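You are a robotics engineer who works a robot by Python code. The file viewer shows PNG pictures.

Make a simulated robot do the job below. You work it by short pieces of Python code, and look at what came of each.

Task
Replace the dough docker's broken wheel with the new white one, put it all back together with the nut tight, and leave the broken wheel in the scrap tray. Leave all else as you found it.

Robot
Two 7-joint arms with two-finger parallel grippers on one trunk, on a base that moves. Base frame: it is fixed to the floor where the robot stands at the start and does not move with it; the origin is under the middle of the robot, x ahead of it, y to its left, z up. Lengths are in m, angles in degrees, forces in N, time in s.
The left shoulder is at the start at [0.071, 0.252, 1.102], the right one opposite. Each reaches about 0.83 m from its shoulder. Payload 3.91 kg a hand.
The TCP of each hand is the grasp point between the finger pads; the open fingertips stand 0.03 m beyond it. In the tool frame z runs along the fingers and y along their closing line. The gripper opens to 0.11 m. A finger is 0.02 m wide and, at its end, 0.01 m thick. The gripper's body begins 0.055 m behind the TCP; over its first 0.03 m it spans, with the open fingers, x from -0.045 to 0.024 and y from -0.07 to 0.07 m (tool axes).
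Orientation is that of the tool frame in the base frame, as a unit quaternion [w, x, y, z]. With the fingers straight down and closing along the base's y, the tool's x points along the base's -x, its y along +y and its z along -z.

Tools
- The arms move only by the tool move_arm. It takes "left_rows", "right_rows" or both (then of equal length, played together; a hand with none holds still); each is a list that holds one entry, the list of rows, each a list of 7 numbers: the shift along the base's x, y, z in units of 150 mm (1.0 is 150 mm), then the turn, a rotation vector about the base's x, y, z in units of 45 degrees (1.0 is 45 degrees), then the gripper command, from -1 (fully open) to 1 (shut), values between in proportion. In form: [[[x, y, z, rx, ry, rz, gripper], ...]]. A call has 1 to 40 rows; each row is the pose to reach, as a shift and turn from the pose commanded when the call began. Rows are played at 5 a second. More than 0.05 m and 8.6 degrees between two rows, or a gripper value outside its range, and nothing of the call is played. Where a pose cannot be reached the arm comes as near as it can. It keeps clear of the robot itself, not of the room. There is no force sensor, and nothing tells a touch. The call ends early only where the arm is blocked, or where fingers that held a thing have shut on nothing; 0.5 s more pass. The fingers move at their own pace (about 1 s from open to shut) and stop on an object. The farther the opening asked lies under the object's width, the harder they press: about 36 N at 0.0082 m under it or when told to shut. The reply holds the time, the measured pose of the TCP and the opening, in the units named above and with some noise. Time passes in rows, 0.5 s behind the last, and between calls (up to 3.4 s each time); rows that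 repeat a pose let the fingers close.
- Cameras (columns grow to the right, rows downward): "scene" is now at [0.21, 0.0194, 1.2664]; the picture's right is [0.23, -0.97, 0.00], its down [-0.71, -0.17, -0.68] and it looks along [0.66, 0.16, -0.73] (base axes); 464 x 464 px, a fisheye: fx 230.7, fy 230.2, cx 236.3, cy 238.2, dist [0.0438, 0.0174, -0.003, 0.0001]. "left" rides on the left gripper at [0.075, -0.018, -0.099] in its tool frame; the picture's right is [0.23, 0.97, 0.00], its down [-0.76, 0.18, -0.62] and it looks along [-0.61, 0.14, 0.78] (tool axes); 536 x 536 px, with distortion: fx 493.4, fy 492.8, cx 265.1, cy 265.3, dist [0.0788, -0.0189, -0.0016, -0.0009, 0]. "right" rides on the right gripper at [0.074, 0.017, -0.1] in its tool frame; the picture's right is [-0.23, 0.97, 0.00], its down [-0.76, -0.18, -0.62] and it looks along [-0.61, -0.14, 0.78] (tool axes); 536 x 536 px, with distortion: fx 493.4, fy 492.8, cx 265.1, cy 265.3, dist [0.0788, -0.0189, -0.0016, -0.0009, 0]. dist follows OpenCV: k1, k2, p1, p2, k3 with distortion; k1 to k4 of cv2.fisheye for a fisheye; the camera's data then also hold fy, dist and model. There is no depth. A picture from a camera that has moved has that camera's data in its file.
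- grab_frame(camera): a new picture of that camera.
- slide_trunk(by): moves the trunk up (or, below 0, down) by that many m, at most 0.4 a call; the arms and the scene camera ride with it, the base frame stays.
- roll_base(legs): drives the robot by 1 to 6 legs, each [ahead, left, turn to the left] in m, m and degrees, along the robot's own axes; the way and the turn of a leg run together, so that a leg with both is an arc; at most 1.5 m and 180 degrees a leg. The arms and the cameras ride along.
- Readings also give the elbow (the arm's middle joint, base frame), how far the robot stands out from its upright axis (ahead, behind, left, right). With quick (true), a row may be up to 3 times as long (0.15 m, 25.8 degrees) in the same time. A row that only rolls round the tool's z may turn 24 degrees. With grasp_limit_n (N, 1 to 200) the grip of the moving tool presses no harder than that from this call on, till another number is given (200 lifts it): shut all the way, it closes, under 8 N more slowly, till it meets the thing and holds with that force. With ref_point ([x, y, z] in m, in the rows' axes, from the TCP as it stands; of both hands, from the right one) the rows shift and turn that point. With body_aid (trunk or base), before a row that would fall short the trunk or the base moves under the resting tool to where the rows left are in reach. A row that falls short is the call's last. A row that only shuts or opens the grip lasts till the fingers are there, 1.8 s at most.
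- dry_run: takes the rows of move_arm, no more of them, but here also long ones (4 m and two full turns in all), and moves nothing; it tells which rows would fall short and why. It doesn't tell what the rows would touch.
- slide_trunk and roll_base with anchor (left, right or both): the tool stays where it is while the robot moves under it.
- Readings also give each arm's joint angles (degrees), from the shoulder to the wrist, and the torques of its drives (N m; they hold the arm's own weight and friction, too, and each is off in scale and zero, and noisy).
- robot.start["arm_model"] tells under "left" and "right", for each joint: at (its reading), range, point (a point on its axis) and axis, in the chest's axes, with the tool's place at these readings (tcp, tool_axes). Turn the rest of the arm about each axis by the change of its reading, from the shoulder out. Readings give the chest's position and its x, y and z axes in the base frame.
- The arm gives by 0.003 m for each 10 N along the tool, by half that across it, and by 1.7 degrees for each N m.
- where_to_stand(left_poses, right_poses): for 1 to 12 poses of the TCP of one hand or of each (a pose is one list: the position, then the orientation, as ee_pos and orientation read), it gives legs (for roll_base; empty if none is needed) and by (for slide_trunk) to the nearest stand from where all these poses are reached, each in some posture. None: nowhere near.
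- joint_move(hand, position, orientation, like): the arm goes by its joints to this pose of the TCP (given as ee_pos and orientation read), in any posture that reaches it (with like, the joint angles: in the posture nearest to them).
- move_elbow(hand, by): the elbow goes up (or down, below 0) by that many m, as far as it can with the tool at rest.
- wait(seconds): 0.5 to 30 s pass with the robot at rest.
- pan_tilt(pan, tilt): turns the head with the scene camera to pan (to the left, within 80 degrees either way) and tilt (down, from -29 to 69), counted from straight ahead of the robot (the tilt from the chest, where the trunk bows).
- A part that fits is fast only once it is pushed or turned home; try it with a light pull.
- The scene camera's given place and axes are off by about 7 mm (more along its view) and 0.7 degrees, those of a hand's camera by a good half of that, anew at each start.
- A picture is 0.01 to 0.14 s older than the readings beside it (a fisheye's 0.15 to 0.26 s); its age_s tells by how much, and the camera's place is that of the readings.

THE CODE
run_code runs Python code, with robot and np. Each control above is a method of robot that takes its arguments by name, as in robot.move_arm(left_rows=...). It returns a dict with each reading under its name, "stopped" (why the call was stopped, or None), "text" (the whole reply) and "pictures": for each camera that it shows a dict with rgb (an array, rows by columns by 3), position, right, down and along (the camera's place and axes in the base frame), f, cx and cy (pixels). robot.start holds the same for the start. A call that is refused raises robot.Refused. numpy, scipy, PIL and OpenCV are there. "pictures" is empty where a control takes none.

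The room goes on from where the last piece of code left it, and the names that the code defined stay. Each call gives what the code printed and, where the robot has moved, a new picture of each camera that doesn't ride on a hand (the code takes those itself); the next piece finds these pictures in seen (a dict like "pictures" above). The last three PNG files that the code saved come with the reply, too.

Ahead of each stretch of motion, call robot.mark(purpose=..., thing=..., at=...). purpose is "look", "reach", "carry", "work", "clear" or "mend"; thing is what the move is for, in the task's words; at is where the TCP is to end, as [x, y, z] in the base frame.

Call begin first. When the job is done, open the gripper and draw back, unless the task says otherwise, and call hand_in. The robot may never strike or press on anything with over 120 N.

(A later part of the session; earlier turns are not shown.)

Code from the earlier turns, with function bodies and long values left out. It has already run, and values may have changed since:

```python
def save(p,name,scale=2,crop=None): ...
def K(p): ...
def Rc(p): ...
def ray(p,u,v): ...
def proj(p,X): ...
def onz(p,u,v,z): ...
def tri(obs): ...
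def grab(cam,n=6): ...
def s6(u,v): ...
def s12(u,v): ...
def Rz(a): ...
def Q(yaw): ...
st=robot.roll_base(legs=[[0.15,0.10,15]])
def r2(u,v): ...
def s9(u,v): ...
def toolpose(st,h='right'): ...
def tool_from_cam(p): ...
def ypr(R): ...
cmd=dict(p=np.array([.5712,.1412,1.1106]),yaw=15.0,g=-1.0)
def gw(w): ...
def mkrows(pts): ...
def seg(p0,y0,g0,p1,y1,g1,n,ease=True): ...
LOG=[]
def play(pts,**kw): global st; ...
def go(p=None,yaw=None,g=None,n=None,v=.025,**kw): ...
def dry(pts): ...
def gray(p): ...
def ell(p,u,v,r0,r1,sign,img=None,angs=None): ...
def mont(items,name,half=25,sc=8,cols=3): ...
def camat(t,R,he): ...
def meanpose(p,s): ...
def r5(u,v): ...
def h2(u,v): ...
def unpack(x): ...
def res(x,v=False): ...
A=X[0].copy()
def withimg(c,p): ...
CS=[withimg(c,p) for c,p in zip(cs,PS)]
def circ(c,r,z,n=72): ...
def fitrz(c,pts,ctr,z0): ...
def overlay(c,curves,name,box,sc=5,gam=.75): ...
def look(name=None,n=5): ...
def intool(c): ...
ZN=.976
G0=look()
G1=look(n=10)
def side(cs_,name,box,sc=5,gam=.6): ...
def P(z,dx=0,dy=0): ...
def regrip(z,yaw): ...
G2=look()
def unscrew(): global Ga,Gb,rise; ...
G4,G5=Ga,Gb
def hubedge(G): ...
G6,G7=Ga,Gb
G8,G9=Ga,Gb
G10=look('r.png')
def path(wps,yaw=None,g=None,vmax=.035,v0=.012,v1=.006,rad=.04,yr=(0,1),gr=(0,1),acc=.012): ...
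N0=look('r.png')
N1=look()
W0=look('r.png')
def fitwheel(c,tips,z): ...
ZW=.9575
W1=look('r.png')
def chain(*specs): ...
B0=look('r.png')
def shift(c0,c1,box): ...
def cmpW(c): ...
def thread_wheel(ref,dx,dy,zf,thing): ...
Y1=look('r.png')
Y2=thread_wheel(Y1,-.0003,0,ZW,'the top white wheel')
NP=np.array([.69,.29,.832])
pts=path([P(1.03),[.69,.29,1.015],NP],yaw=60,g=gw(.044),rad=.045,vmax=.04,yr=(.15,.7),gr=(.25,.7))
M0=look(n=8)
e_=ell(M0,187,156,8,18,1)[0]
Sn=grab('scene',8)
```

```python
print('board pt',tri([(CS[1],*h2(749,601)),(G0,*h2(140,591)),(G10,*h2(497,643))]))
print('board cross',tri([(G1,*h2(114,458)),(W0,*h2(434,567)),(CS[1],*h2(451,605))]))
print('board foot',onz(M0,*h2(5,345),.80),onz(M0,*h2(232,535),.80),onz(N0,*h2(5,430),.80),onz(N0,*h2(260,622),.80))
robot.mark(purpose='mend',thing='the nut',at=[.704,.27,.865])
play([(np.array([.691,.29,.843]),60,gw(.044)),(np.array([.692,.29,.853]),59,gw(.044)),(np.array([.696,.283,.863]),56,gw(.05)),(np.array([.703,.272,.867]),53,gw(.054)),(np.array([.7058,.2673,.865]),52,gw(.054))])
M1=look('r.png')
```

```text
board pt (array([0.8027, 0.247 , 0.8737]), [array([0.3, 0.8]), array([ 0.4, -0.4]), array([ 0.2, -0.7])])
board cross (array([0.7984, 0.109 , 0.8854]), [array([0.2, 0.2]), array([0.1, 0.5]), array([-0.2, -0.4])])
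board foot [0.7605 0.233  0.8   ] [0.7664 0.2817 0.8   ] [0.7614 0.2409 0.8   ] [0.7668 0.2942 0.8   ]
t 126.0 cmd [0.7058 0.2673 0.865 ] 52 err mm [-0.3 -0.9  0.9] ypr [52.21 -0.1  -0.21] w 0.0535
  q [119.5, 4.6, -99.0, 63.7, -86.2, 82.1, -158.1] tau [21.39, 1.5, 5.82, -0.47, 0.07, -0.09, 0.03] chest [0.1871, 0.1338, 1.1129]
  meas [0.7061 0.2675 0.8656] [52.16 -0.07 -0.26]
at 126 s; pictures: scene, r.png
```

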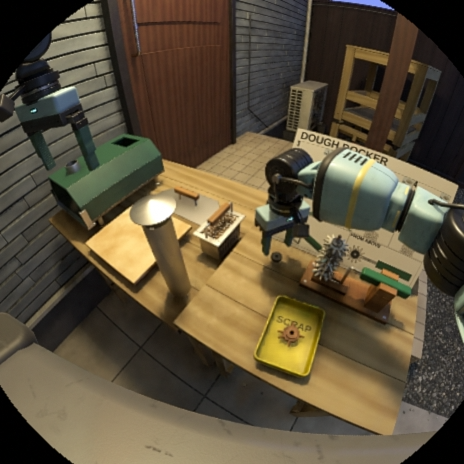

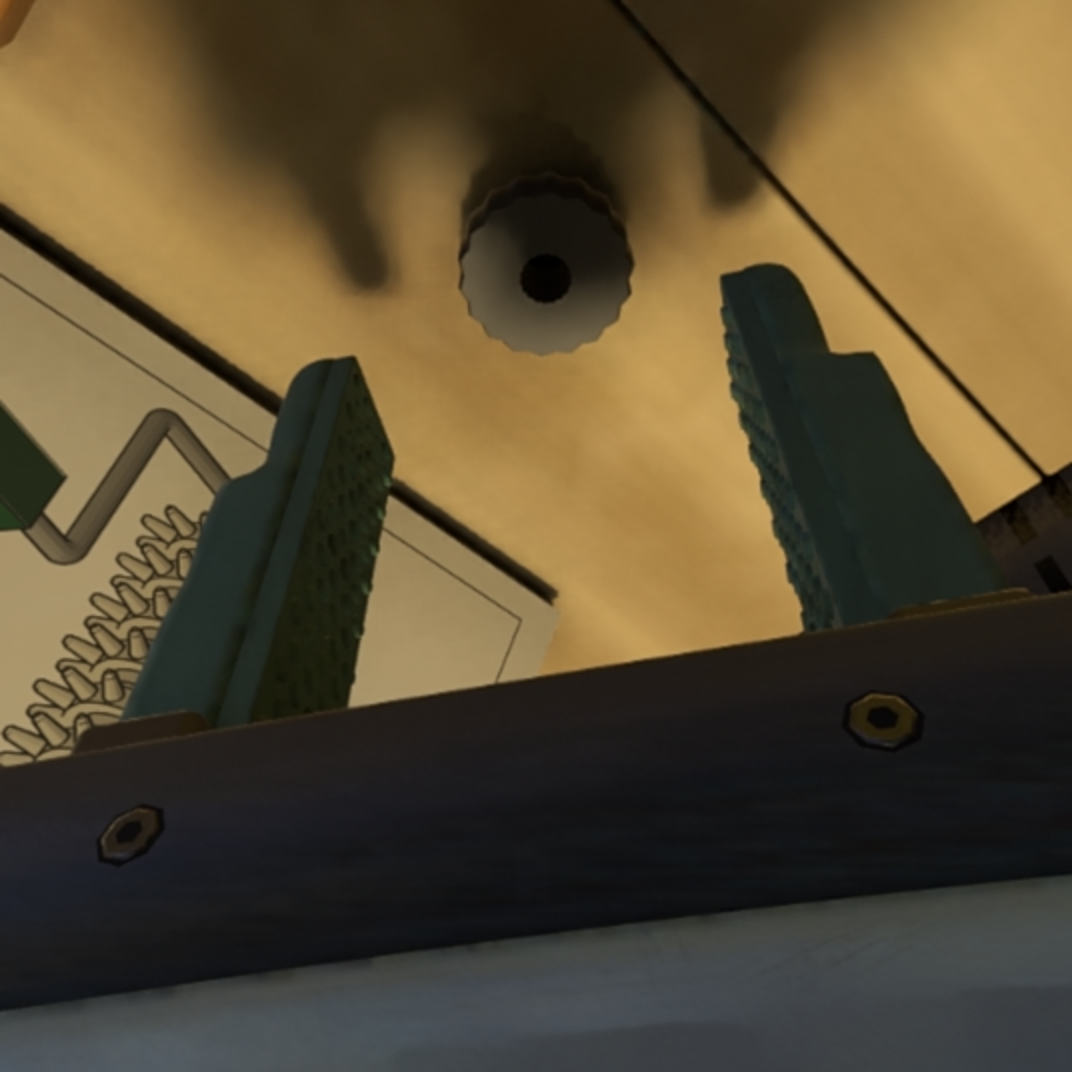

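```python
M1=look()
e_=ell(M1,272,139,8,16,1)[0]; n_=onz(M1,*e_[0],.812); print(e_,n_)
tgt=cmd['p']+(n_-M1['t'])-M1['R'][:,0]*.0005; tgt[2]=.832; print(tgt)
robot.mark(purpose='reach',thing='the nut',at=list(tgt))
play(path([tgt],g=gw(.046),vmax=.01,v0=.008,v1=.004)); M2=look('a.png')
e_=ell(M2,272,202,10,17,1)[0]; print(e_); assert abs(e_[0][0]-272.7)<8 and abs(e_[0][1]-201.4)<3.5
play([(tgt,52,1.0)],grasp_limit_n=200); M3=look('r.png'); print(ell(M3,272,202,10,17,1)[0])
```

```text
meas [0.7061 0.2675 0.8656] [52.16 -0.07 -0.26]
((272.4386901855469, 138.77955627441406), (24.35873794555664, 25.535812377929688), 87.02182006835938) [0.7024 0.2643 0.812 ]
[0.7024 0.2645 0.832 ]
t 127.2 cmd [0.7024 0.2645 0.832 ] 52.0 err mm [ 0.1  0.5 -0.7] ypr [52.21 -0.1  -0.21] w 0.0467
  q [116.5, 4.7, -100.4, 63.7, -88.2, 79.4, -157.9] tau [21.88, 0.64, 5.9, -0.65, 0.15, -0.03, -0.01] chest [0.1872, 0.1337, 1.1129]
  meas [0.703  0.2656 0.8313] [52.15 -0.07 -0.23]
((276.08050537109375, 202.4779510498047), (26.21707534790039, 29.751184463500977), 86.56198120117188)
t 128.0 cmd [0.7024 0.2645 0.832 ] 52 err mm [-0.1  0.6 -0.5] ypr [52.21 -0.1  -0.21] w 0.0276
  q [116.6, 4.7, -100.4, 63.7, -88.2, 79.4, -157.9] tau [22.01, 0.98, 6.1, -0.43, 0.16, 0.0, 0.0] chest [0.1871, 0.1337, 1.1129]
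  meas [0.7029 0.2657 0.8314] [52.16 -0.08 -0.23]
((272.6435546875, 203.38125610351562), (26.078462600708008, 29.864765167236328), 86.76642608642578)
at 128 s; pictures: scene, a.png, r.png
```

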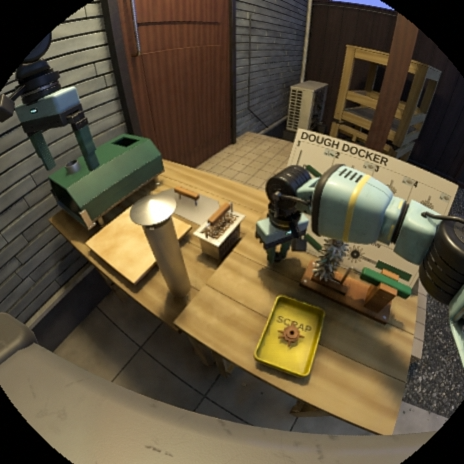

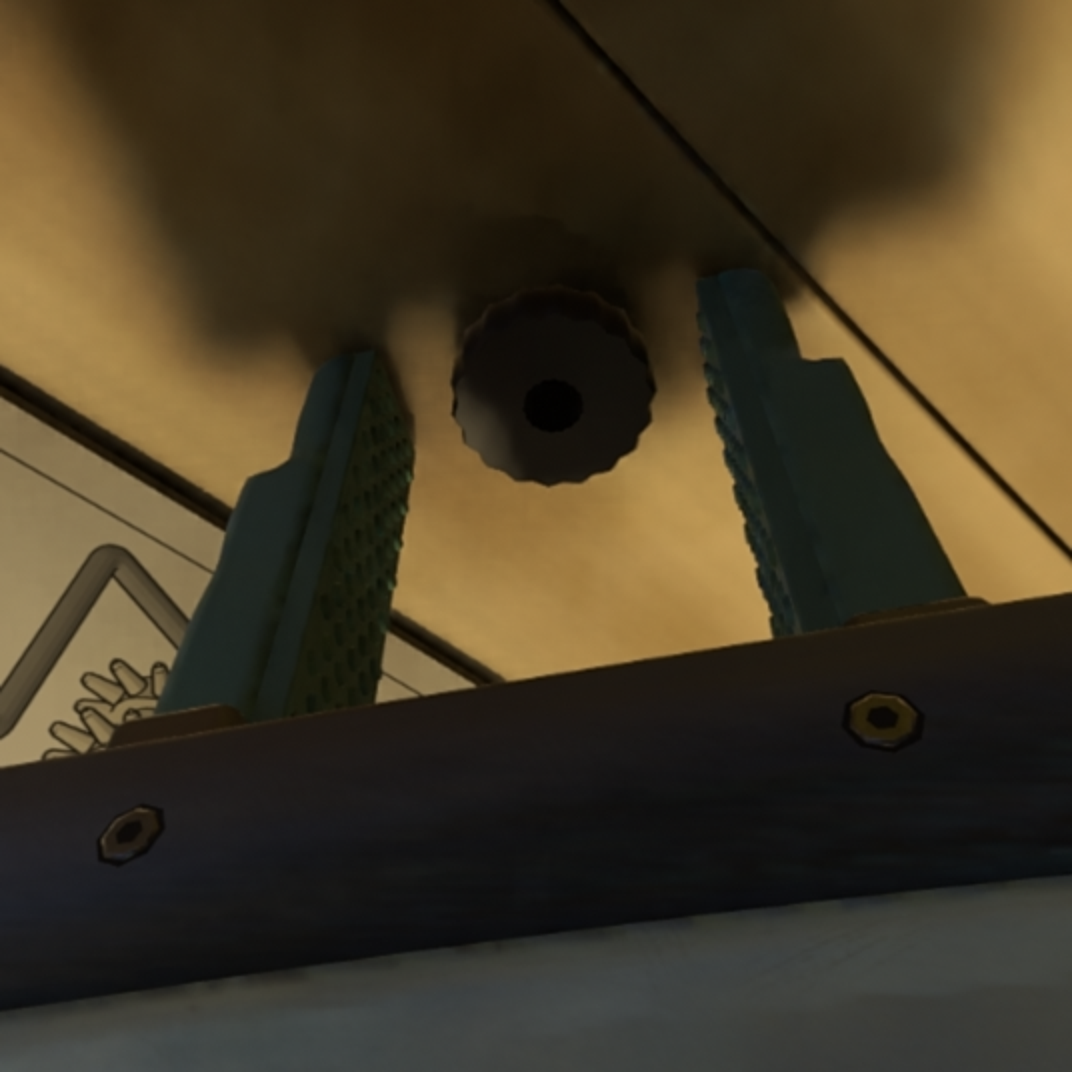

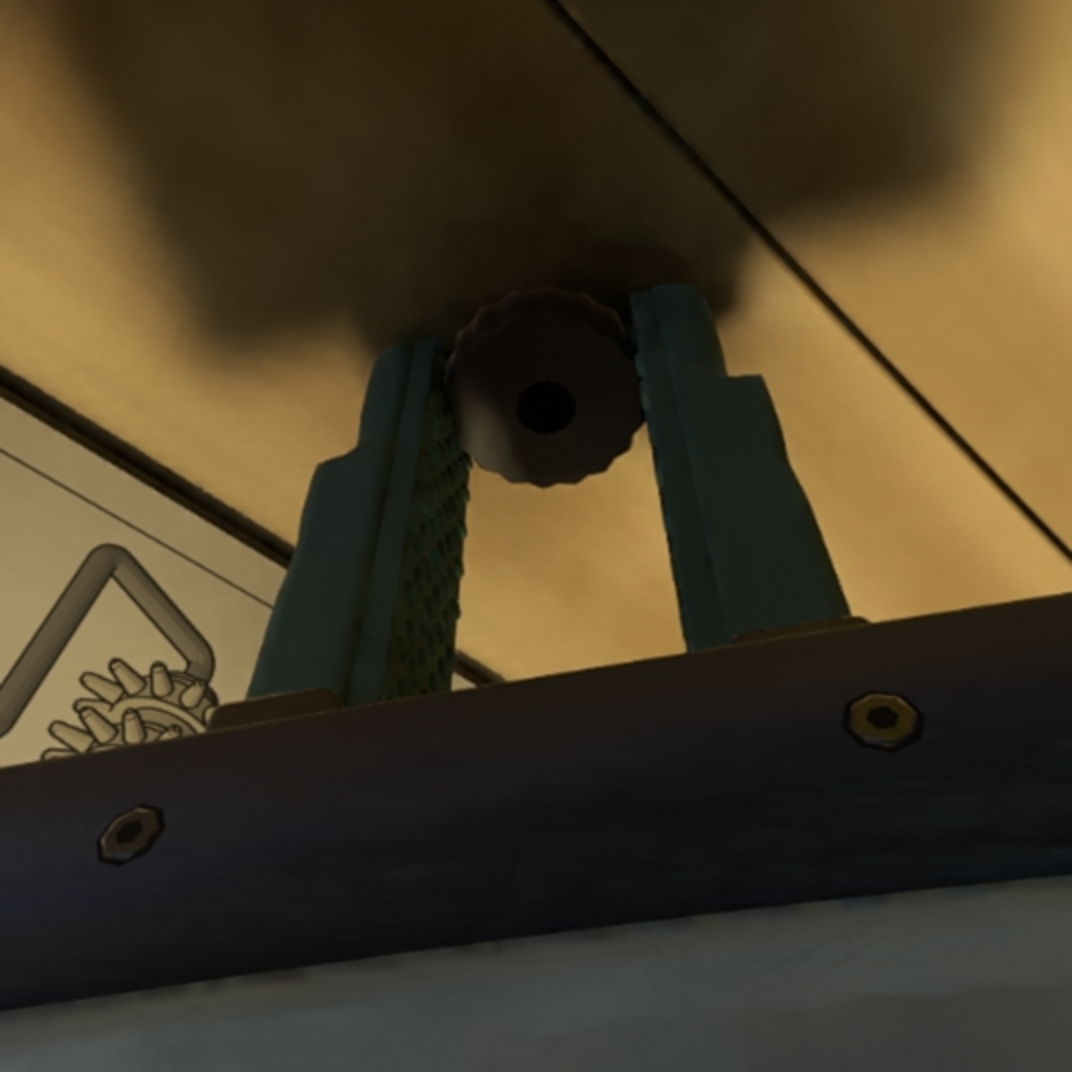

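```python
robot.mark(purpose='carry',thing='the nut',at=list(P(1.032)))
play(path([[.70,.265,1.036],P(1.032)],yaw=56,rad=.06,vmax=.032,yr=(.4,.95))); M4=look('r.png')
save(M4,'a.png',7,(200,50,345,250))
```

```text
t 131.5 cmd [0.687  0.1441 1.032 ] 56.0 err mm [-0.5  0.9 -1.4] ypr [55.79  0.15 -0.21] w 0.0276
  q [134.7, 26.9, -91.4, 88.7, -76.5, 96.0, -158.4] tau [19.73, 0.8, 7.03, -1.79, 0.14, 0.03, 0.03] chest [0.1873, 0.1335, 1.1128]
  meas [0.6866 0.1449 1.0308] [55.8   0.1  -0.19]
at 131 s; pictures: scene, r.png, a.png
```

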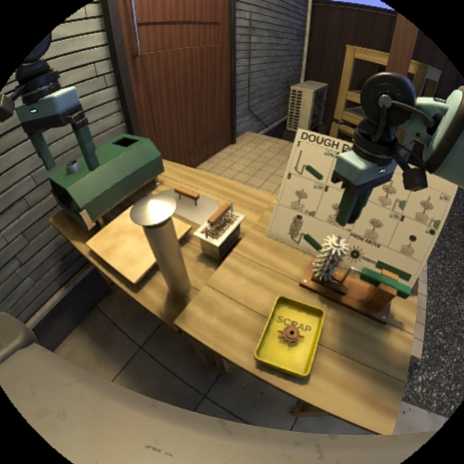

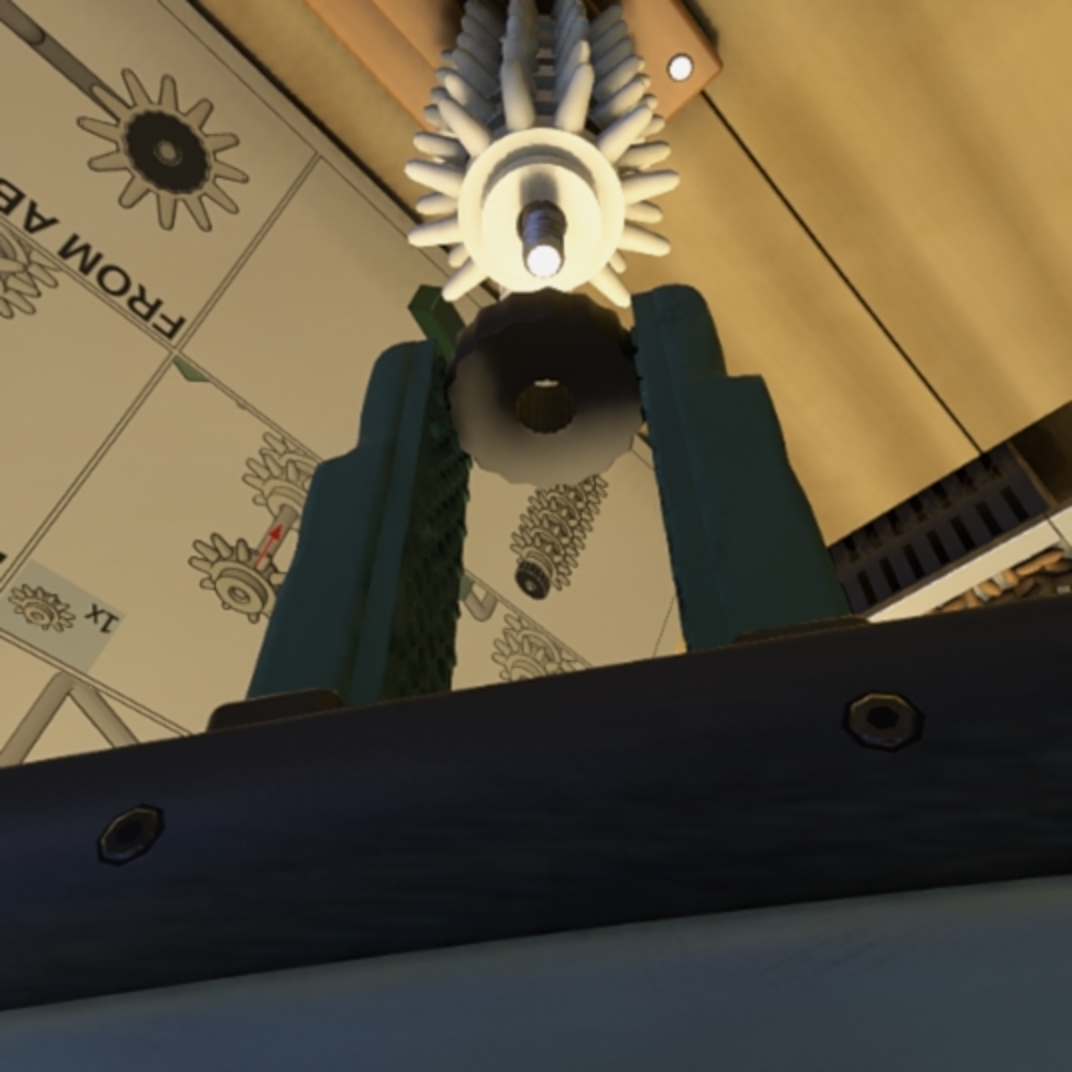

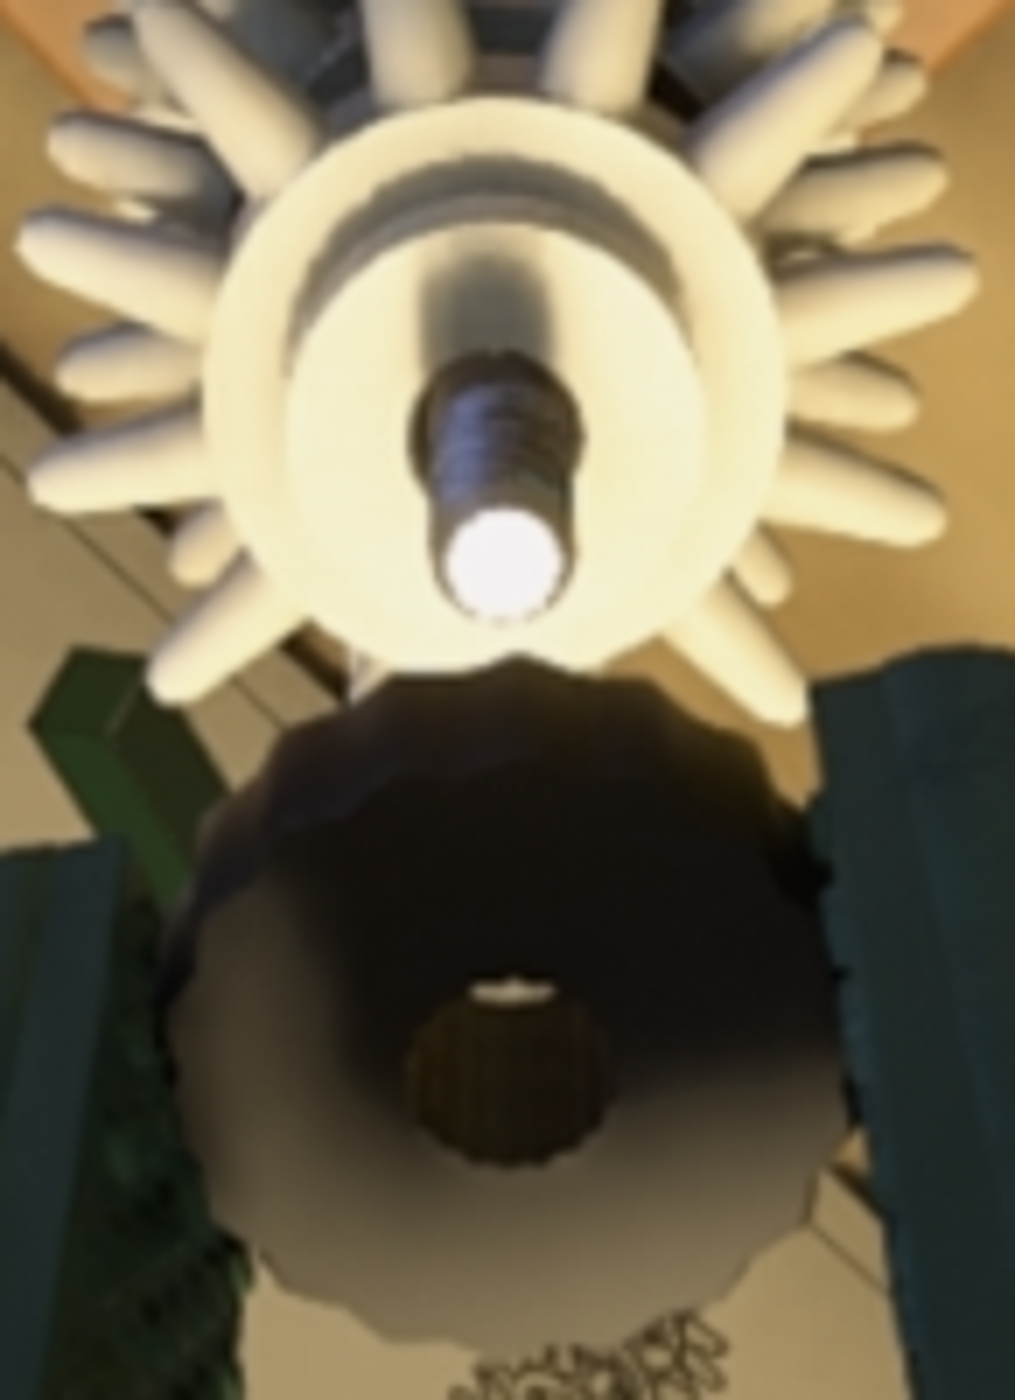

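```python
M4=look()
e_=ell(M4,271.5,130,5,10,-1,img=M4['rgb'][:,:,2])[0]; print(e_)
T_=intool(M4)
for z in (.071,.072): print('axle in tool',onz(T_,*e_[0],z))
print('axle world',onz(M4,*e_[0],.96))
nt=onz(T_,272.64,203.38,.0194); print('nut in tool',nt,'world',M4['t']+M4['R']@(nt+[0,0,.012]))
for G,uv in [(G0,(273.04,208.15)),(G2,(272.78,206.54)),(G4,(272.74,204.2)),(G6,(272.97,203.1))]: print(onz(G,*uv,.96))
for G in (W0,B0): e2=ell(G,*proj(G,A)[0],6,12,-1)[0]; print(e2,onz(G,*e2[0],.96))
```

```text
meas [0.6866 0.1449 1.0308] [55.8   0.1  -0.19]
((271.4609375, 129.86502075195312), (15.304302215576172, 16.407825469970703), 80.27423095703125)
axle in tool [0.0005 0.0001 0.071 ]
axle in tool [0.    0.    0.072]
axle world [0.686  0.1442 0.96  ]
nut in tool [ 0.0004 -0.0002  0.0194] world [0.6865 0.1444 0.9994]
[0.6867 0.1435 0.96  ]
[0.6866 0.1439 0.96  ]
[0.6874 0.1434 0.96  ]
[0.6868 0.1429 0.96  ]
((270.0048828125, 165.74708557128906), (16.33359146118164, 18.42522430419922), 87.38118743896484) [0.6862 0.1438 0.96  ]
((270.6788024902344, 176.69540405273438), (17.437847137451172, 19.137353897094727), 87.51294708251953) [0.687 0.143 0.96 ]
at 131 s; pictures: none, as the robot has not moved
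```

```python
dx,dy=-.0003,-.0001
robot.mark(purpose='carry',thing='the nut',at=list(P(.985)))
play([(P(z,dx,dy),56,1) for z in (1.024,1.012,1.002,.996,.993,.991,.988,.985)]); M5=look('r.png')
side([G9,M5],'a.png',(212,105,332,255),6,.5)
```

```text
t 133.3 cmd [0.6867 0.144  0.985 ] 56 err mm [-0.9  0.1  0.6] ypr [55.79 -0.01 -0.26] w 0.0276
  q [130.5, 27.7, -93.0, 91.3, -80.3, 92.1, -157.3] tau [19.63, 1.54, 7.03, -1.0, 0.17, -0.03, 0.01] chest [0.1873, 0.1335, 1.1127]
  meas [0.6863 0.1451 0.9853] [55.81  0.06 -0.24]
at 133 s; pictures: scene, r.png, a.png
```

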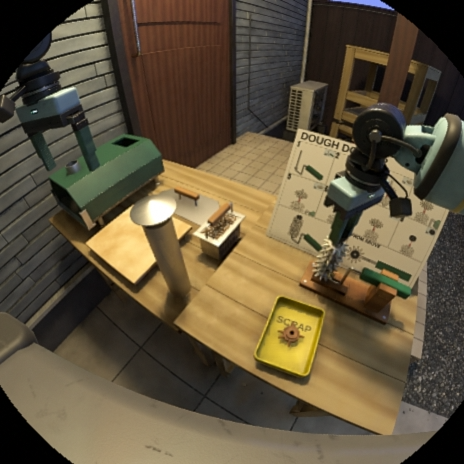

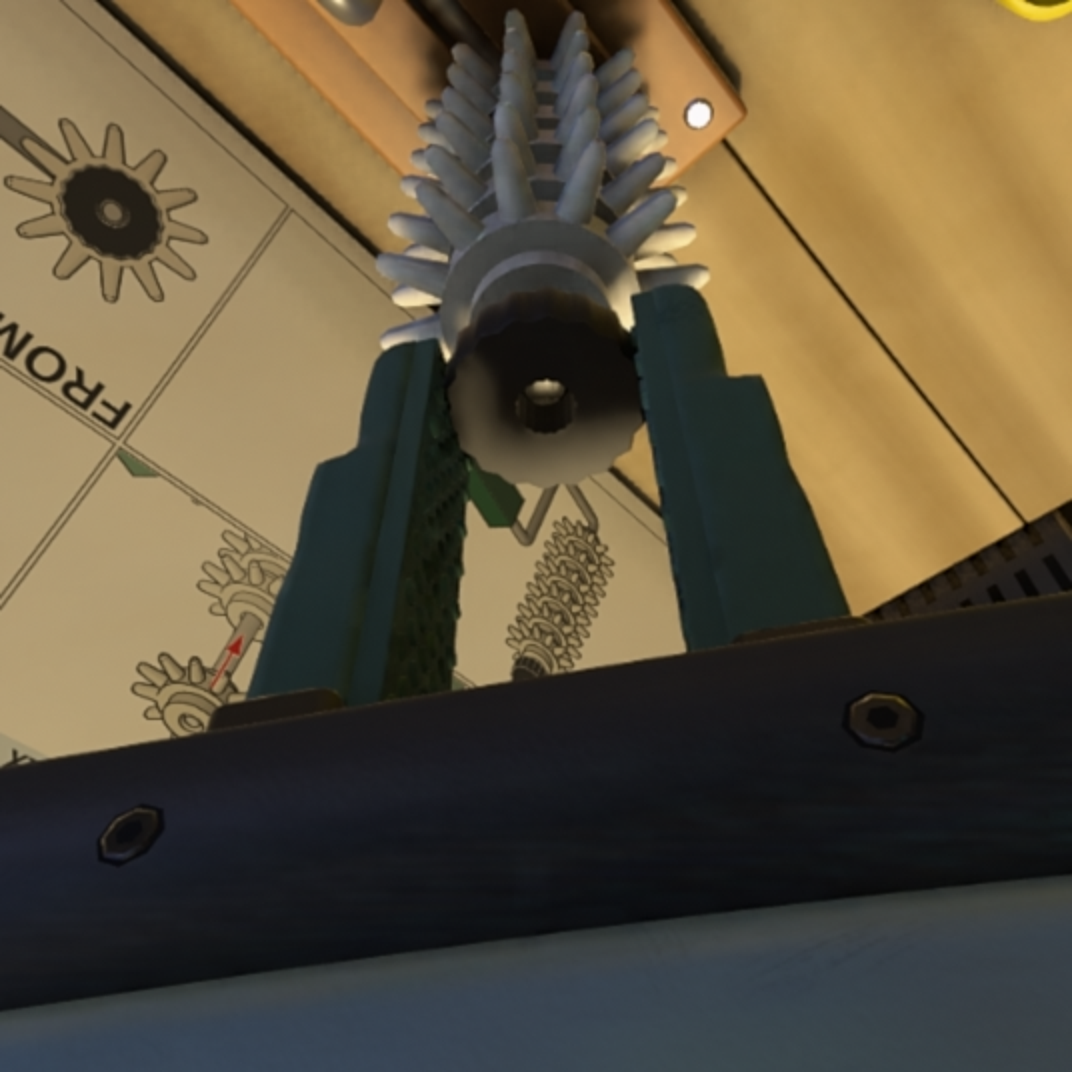

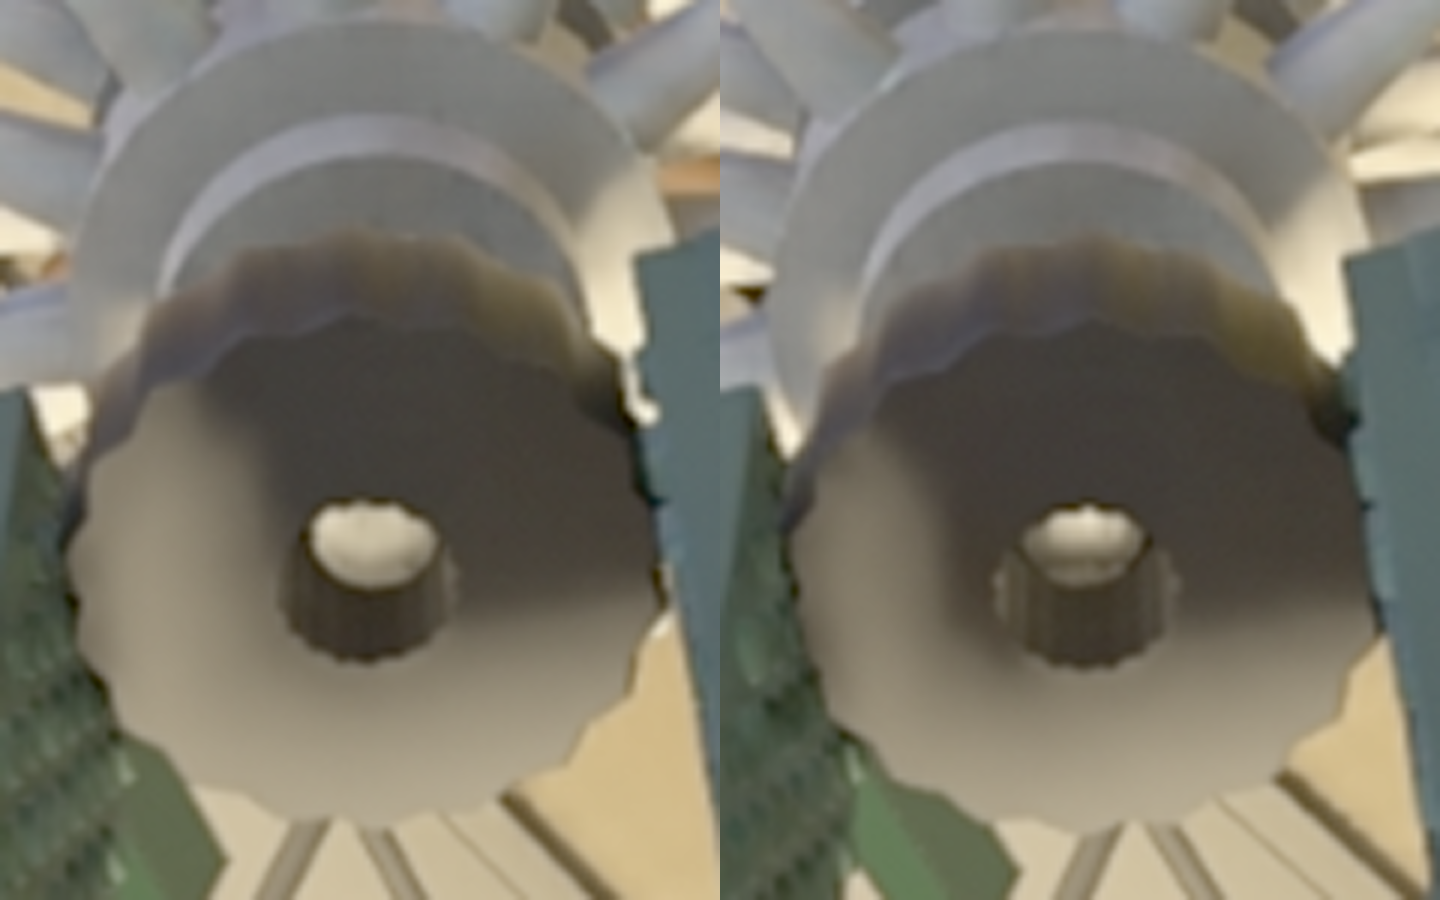

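```python
dx,dy=-.0001,-.0002
robot.mark(purpose='work',thing='the nut',at=list(P(.9794)))
play([(P(.9825,dx,dy),56,1),(P(.9805,dx,dy),56,1)]); T0=look()
play(seg(cmd['p'],56,1,P(.9794,dx,dy),-262,1,15,False)); T1=look('r.png')
side([G8,T0,T1],'a.png',(212,105,332,255),5,.5)
for G in (T0,T1): print(ell(G,273,200,6,13,-1)[0],hubedge(G))
```

```text
t 133.9 cmd [0.6869 0.1439 0.9805] 56 err mm [ 0.7  0.3 -1.2] ypr [55.79 -0.21 -0.15] w 0.0275
  q [130.1, 27.7, -93.2, 91.4, -80.8, 91.7, -157.2] tau [18.72, 0.74, 6.29, -0.82, 0.21, 0.03, 0.03] chest [0.1874, 0.1336, 1.1127]
  meas [0.6876 0.1452 0.9799] [55.77 -0.12 -0.14]
t 137.4 cmd [0.6869 0.1439 0.9794] -262.0 err mm [-0.5  0.8  0.5] ypr [98.11 -0.25 -0.06] w 0.0274
  q [148.1, 23.1, -119.0, 91.6, -63.5, 74.0, 155.0] tau [19.29, 1.54, 5.75, -3.34, 0.25, 0.23, 0.02] chest [0.1873, 0.1335, 1.1123]
  meas [0.6871 0.1446 0.9805] [98.09 -0.21  0.02]
((272.52374267578125, 198.35064697265625), (17.51430892944336, 21.082246780395508), 87.85708618164062) [(112.35, -1), (128.25, 1), (134.6, -1)]
((272.5072326660156, 200.1129150390625), (18.280542373657227, 21.14769744873047), 87.84252166748047) [(112.95, -1), (128.8, 1), (135.55, -1), (144.15, -1)]
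at 137 s; pictures: scene, r.png, a.png
```

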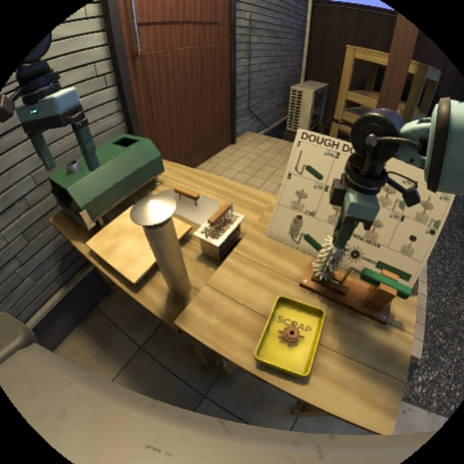

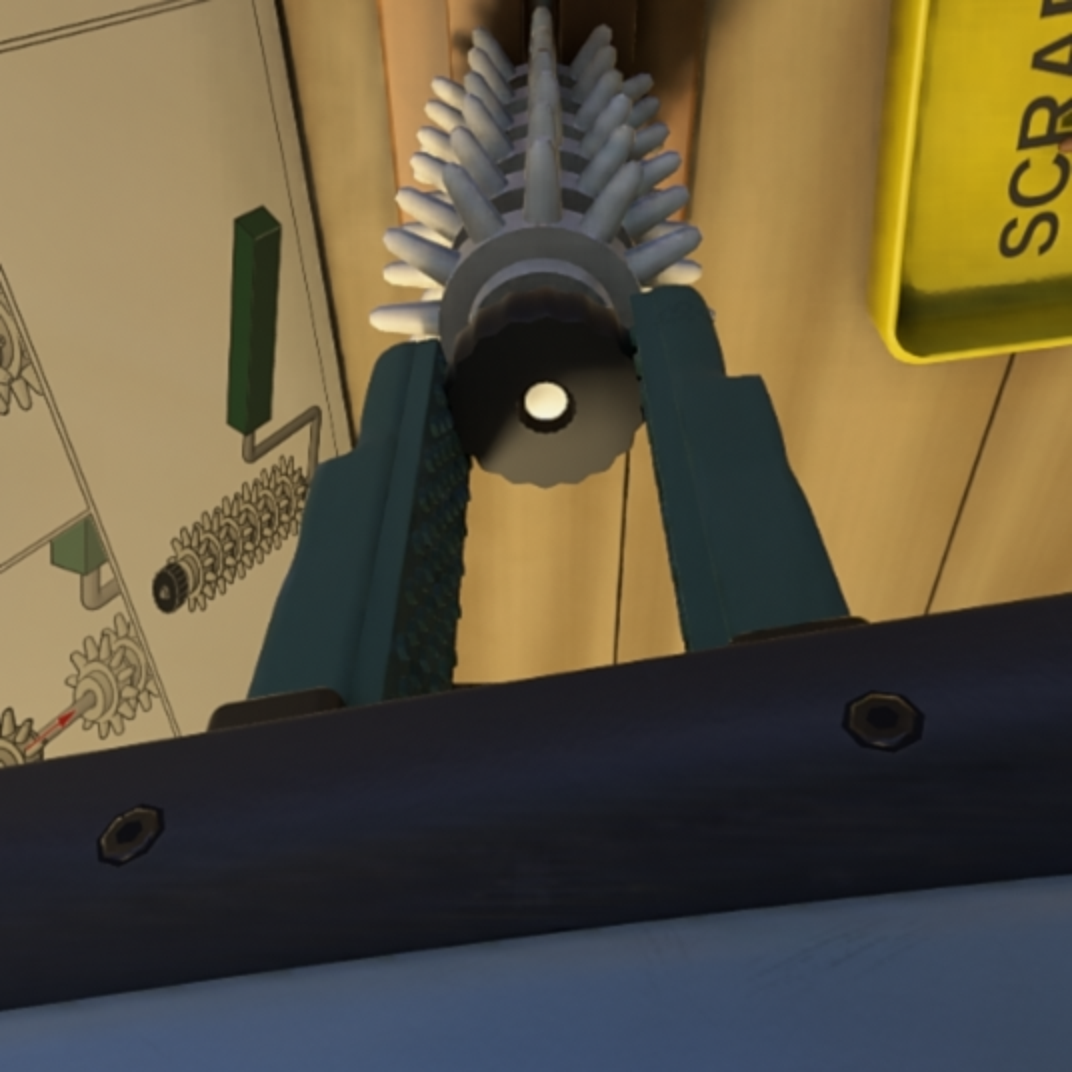

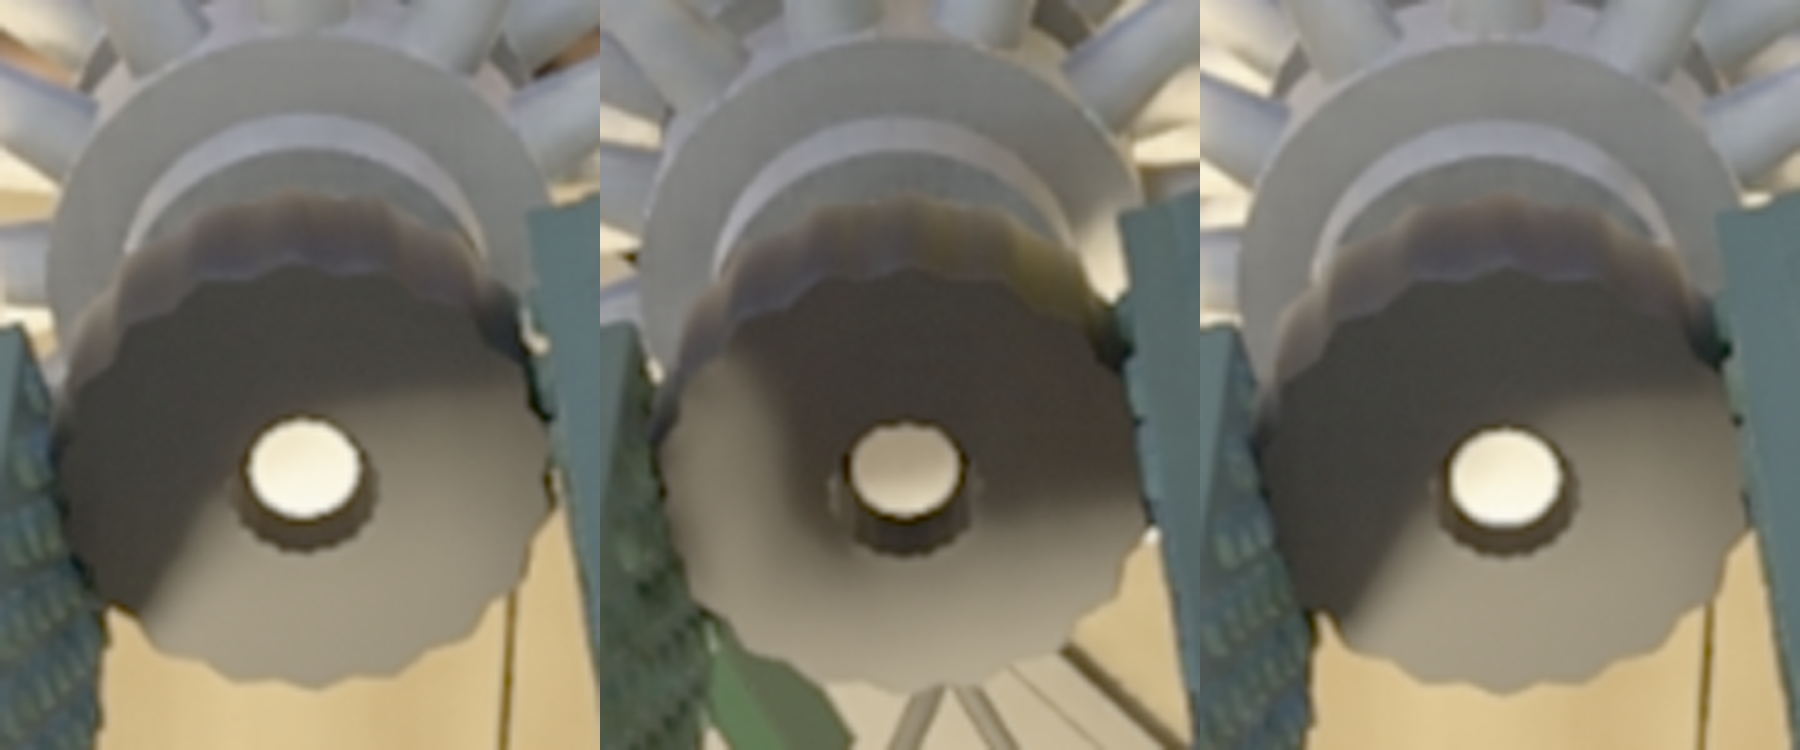

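```python
rise=.0039
def screw(yend=-262):
    global rise,Ga,Gb
    d=.00125*(58-yend)/360
    robot.mark(purpose='work',thing='the nut',at=list(P(ZN+rise-d)))
    regrip(ZN+rise,58); Ga=look()
    play(seg(cmd['p'],58,1,P(ZN+rise-d-.0002),yend,1,int(np.ceil((58-yend)/23)),False)); rise-=d
    Gb=look('r.png'); side([Ga,Gb],'a.png',(212,105,332,255),6,.5)
    for G in (Ga,Gb): print(ell(G,273,203,6,13,-1)[0])
screw(); T2,T3=Ga,Gb
assert not st['stopped'] and abs(st['right_joint torques'][6])<.25
screw(); T4,T5=Ga,Gb
```

```text
t 141.5 cmd [0.687  0.1441 0.9799] 58 err mm [-0.2  0.7  0.1] ypr [58.15 -0.1   0.06] w 0.0283
  q [129.9, 27.8, -93.0, 91.4, -80.9, 91.7, -159.7] tau [19.41, 0.57, 6.89, -1.1, 0.16, 0.01, 0.03] chest [0.1873, 0.1336, 1.1125]
  meas [0.6871 0.1449 0.9795] [58.2  -0.05  0.  ]
t 144.8 cmd [0.687  0.1441 0.9786] -262.0 err mm [ 0.3 -1.3  1.2] ypr [98.03 -0.02 -0.32] w 0.0282
  q [148.6, 22.8, -119.6, 91.3, -62.8, 73.9, 154.5] tau [18.71, 1.38, 5.54, -3.39, 0.17, 0.28, 0.04] chest [0.1885, 0.1332, 1.111]
  meas [0.6871 0.144  0.9788] [98.14  0.06 -0.24]
((272.5210266113281, 199.78359985351562), (18.34329605102539, 21.072412490844727), 87.03976440429688)
((272.55853271484375, 201.7266387939453), (18.569229125976562, 21.111536026000977), 87.95819854736328)
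t 149.2 cmd [0.687  0.1441 0.9788] 58 err mm [ 0.  -1.6  0.6] ypr [58.25 -0.17 -0.3 ] w 0.0285
  q [129.9, 27.8, -93.1, 91.5, -81.1, 91.7, -159.4] tau [19.57, 1.06, 7.2, -1.23, 0.2, -0.03, 0.04] chest [0.1865, 0.1333, 1.1119]
  meas [0.6867 0.1441 0.9792] [58.2  -0.19 -0.24]
t 152.5 cmd [0.687  0.1441 0.9775] -262.0 err mm [-0.8  0.8 -0.3] ypr [97.95 -0.18 -0.31] w 0.0285
  q [147.6, 23.1, -118.4, 91.5, -64.1, 74.5, 155.4] tau [19.22, 0.84, 5.88, -3.12, 0.19, 0.15, 0.02] chest [0.1866, 0.1333, 1.1116]
  meas [0.6867 0.1455 0.9776] [97.99 -0.17 -0.28]
((272.7589416503906, 203.096435546875), (18.53207015991211, 21.12698745727539), 88.67484283447266)
((272.794189453125, 205.16676330566406), (18.390165328979492, 21.42913055419922), 88.0945816040039)
at 152 s; pictures: scene, r.png, a.png
```

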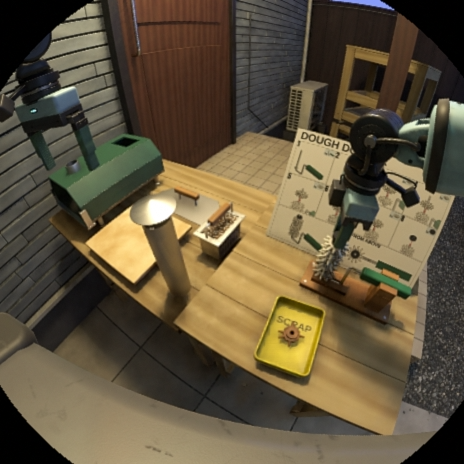

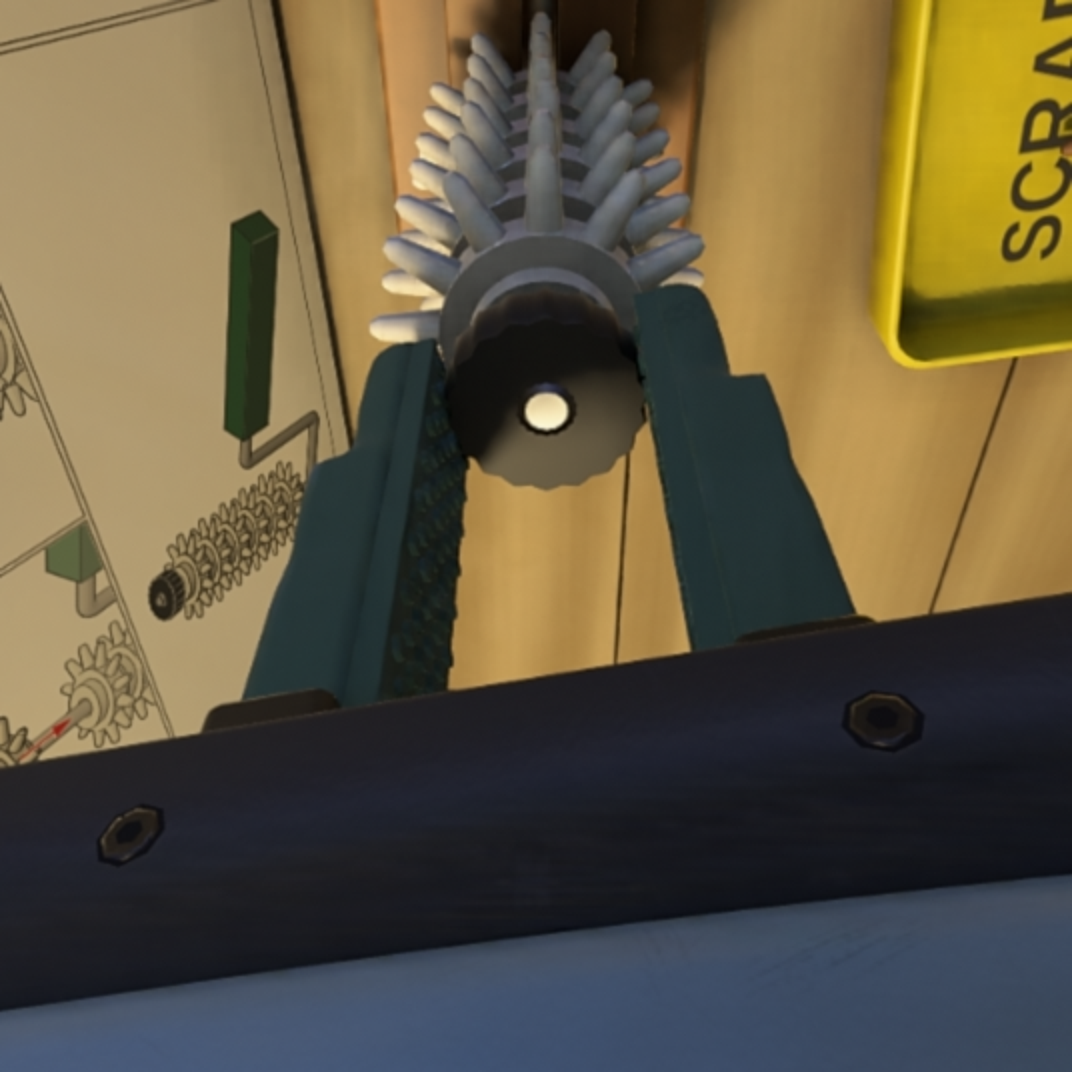

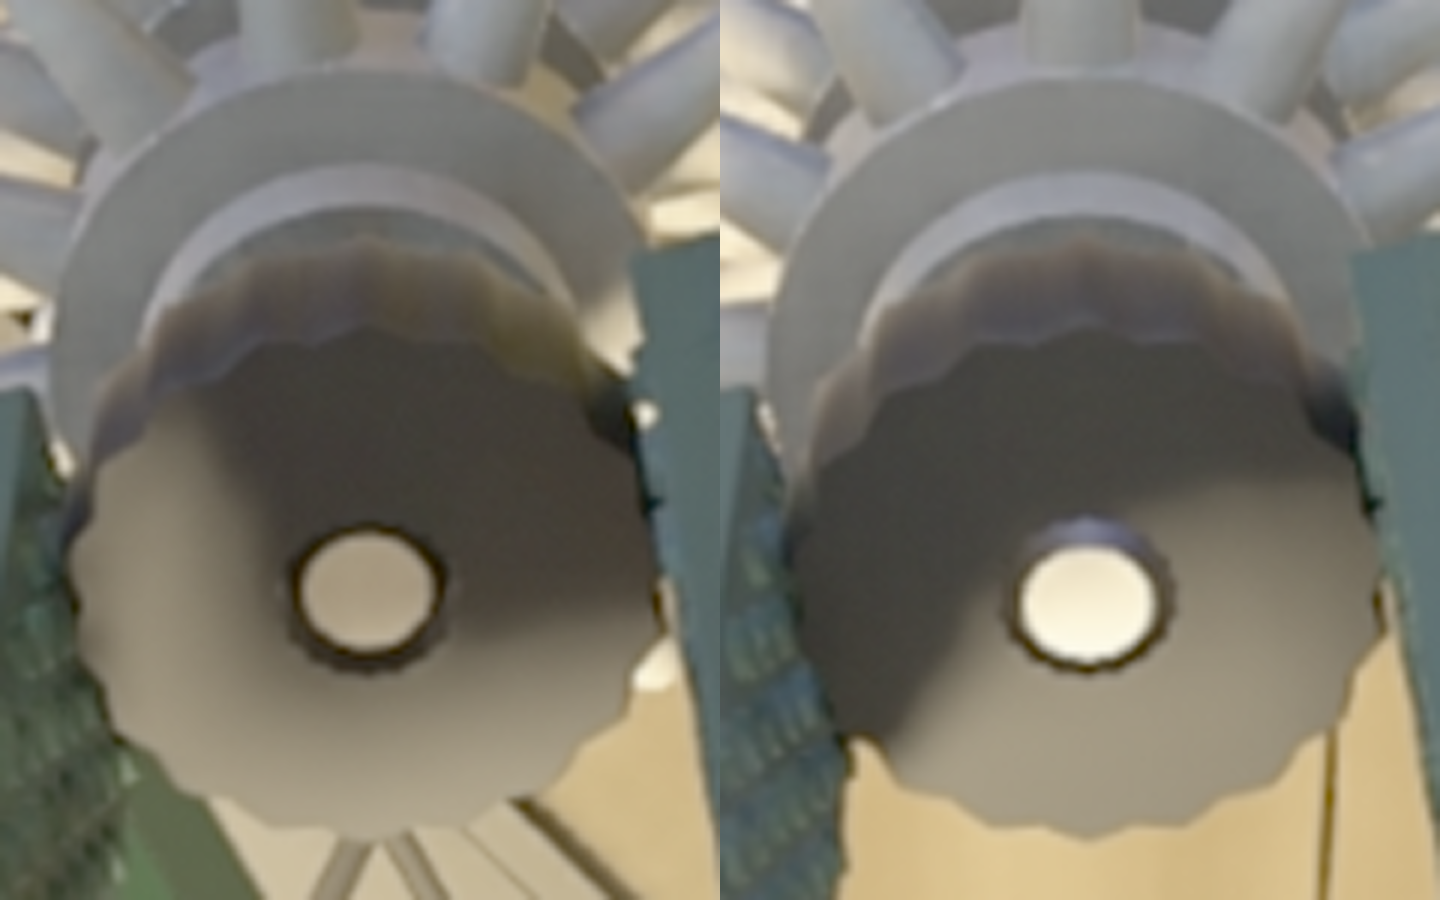

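```python
screw(); T6,T7=Ga,Gb
assert not st['stopped'] and abs(st['right_joint torques'][6])<.2
screw(-62); T8,T9=Ga,Gb
side([G0,T8,T9],'a.png',(212,125,332,255),5,.5)
```

```text
t 156.6 cmd [0.687  0.1441 0.9777] 58 err mm [-0.4  0.3 -0.7] ypr [58.   -0.16 -0.04] w 0.0291
  q [129.1, 27.9, -92.6, 91.5, -81.5, 91.7, -159.4] tau [19.93, 0.56, 6.78, -1.21, 0.19, 0.07, 0.09] chest [0.1871, 0.1344, 1.1136]
  meas [0.6869 0.1447 0.9766] [58.02 -0.06 -0.03]
t 159.9 cmd [0.687  0.1441 0.9764] -262.0 err mm [ 0.7 -0.  -2.1] ypr [97.87 -0.01 -0.16] w 0.0291
  q [147.3, 23.4, -118.1, 91.5, -64.3, 74.6, 155.4] tau [19.45, 0.77, 5.85, -2.95, 0.2, 0.1, 0.02] chest [0.1872, 0.1333, 1.1117]
  meas [0.6877 0.1441 0.9756] [97.94 -0.01 -0.11]
((273.2319641113281, 206.893310546875), (18.39410400390625, 21.167213439941406), 87.2190933227539)
((273.20166015625, 208.8697052001953), (18.047327041625977, 21.49549674987793), 86.95879364013672)
t 164.2 cmd [0.687  0.1441 0.9766] 58 err mm [-0.2 -0.5  0.4] ypr [58.15  0.   -0.  ] w 0.0286
  q [129.1, 28.0, -92.5, 91.6, -81.5, 91.8, -159.5] tau [19.66, 0.52, 6.94, -1.11, 0.16, 0.04, 0.04] chest [0.1873, 0.1332, 1.1127]
  meas [0.6876 0.1441 0.9765] [58.22  0.01 -0.05]
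t 165.9 cmd [0.687  0.1441 0.976 ] -62.0 err mm [ 0.1 -0.6  0.6] ypr [-61.85  -0.16   0.04] w 0.0286
  q [134.0, 27.5, -99.4, 91.6, -77.3, 87.1, -40.4] tau [20.05, 0.79, 6.92, -1.36, 0.16, -0.02, 0.04] chest [0.1874, 0.1332, 1.1126]
  meas [0.6872 0.1434 0.9763] [-61.85  -0.11   0.03]
((272.5941162109375, 206.83621215820312), (19.45094871520996, 24.936859130859375), 146.7113800048828)
((273.4589538574219, 209.41769409179688), (18.0709171295166, 21.14935874938965), 86.74917602539062)
at 166 s; pictures: scene, r.png, a.png
```

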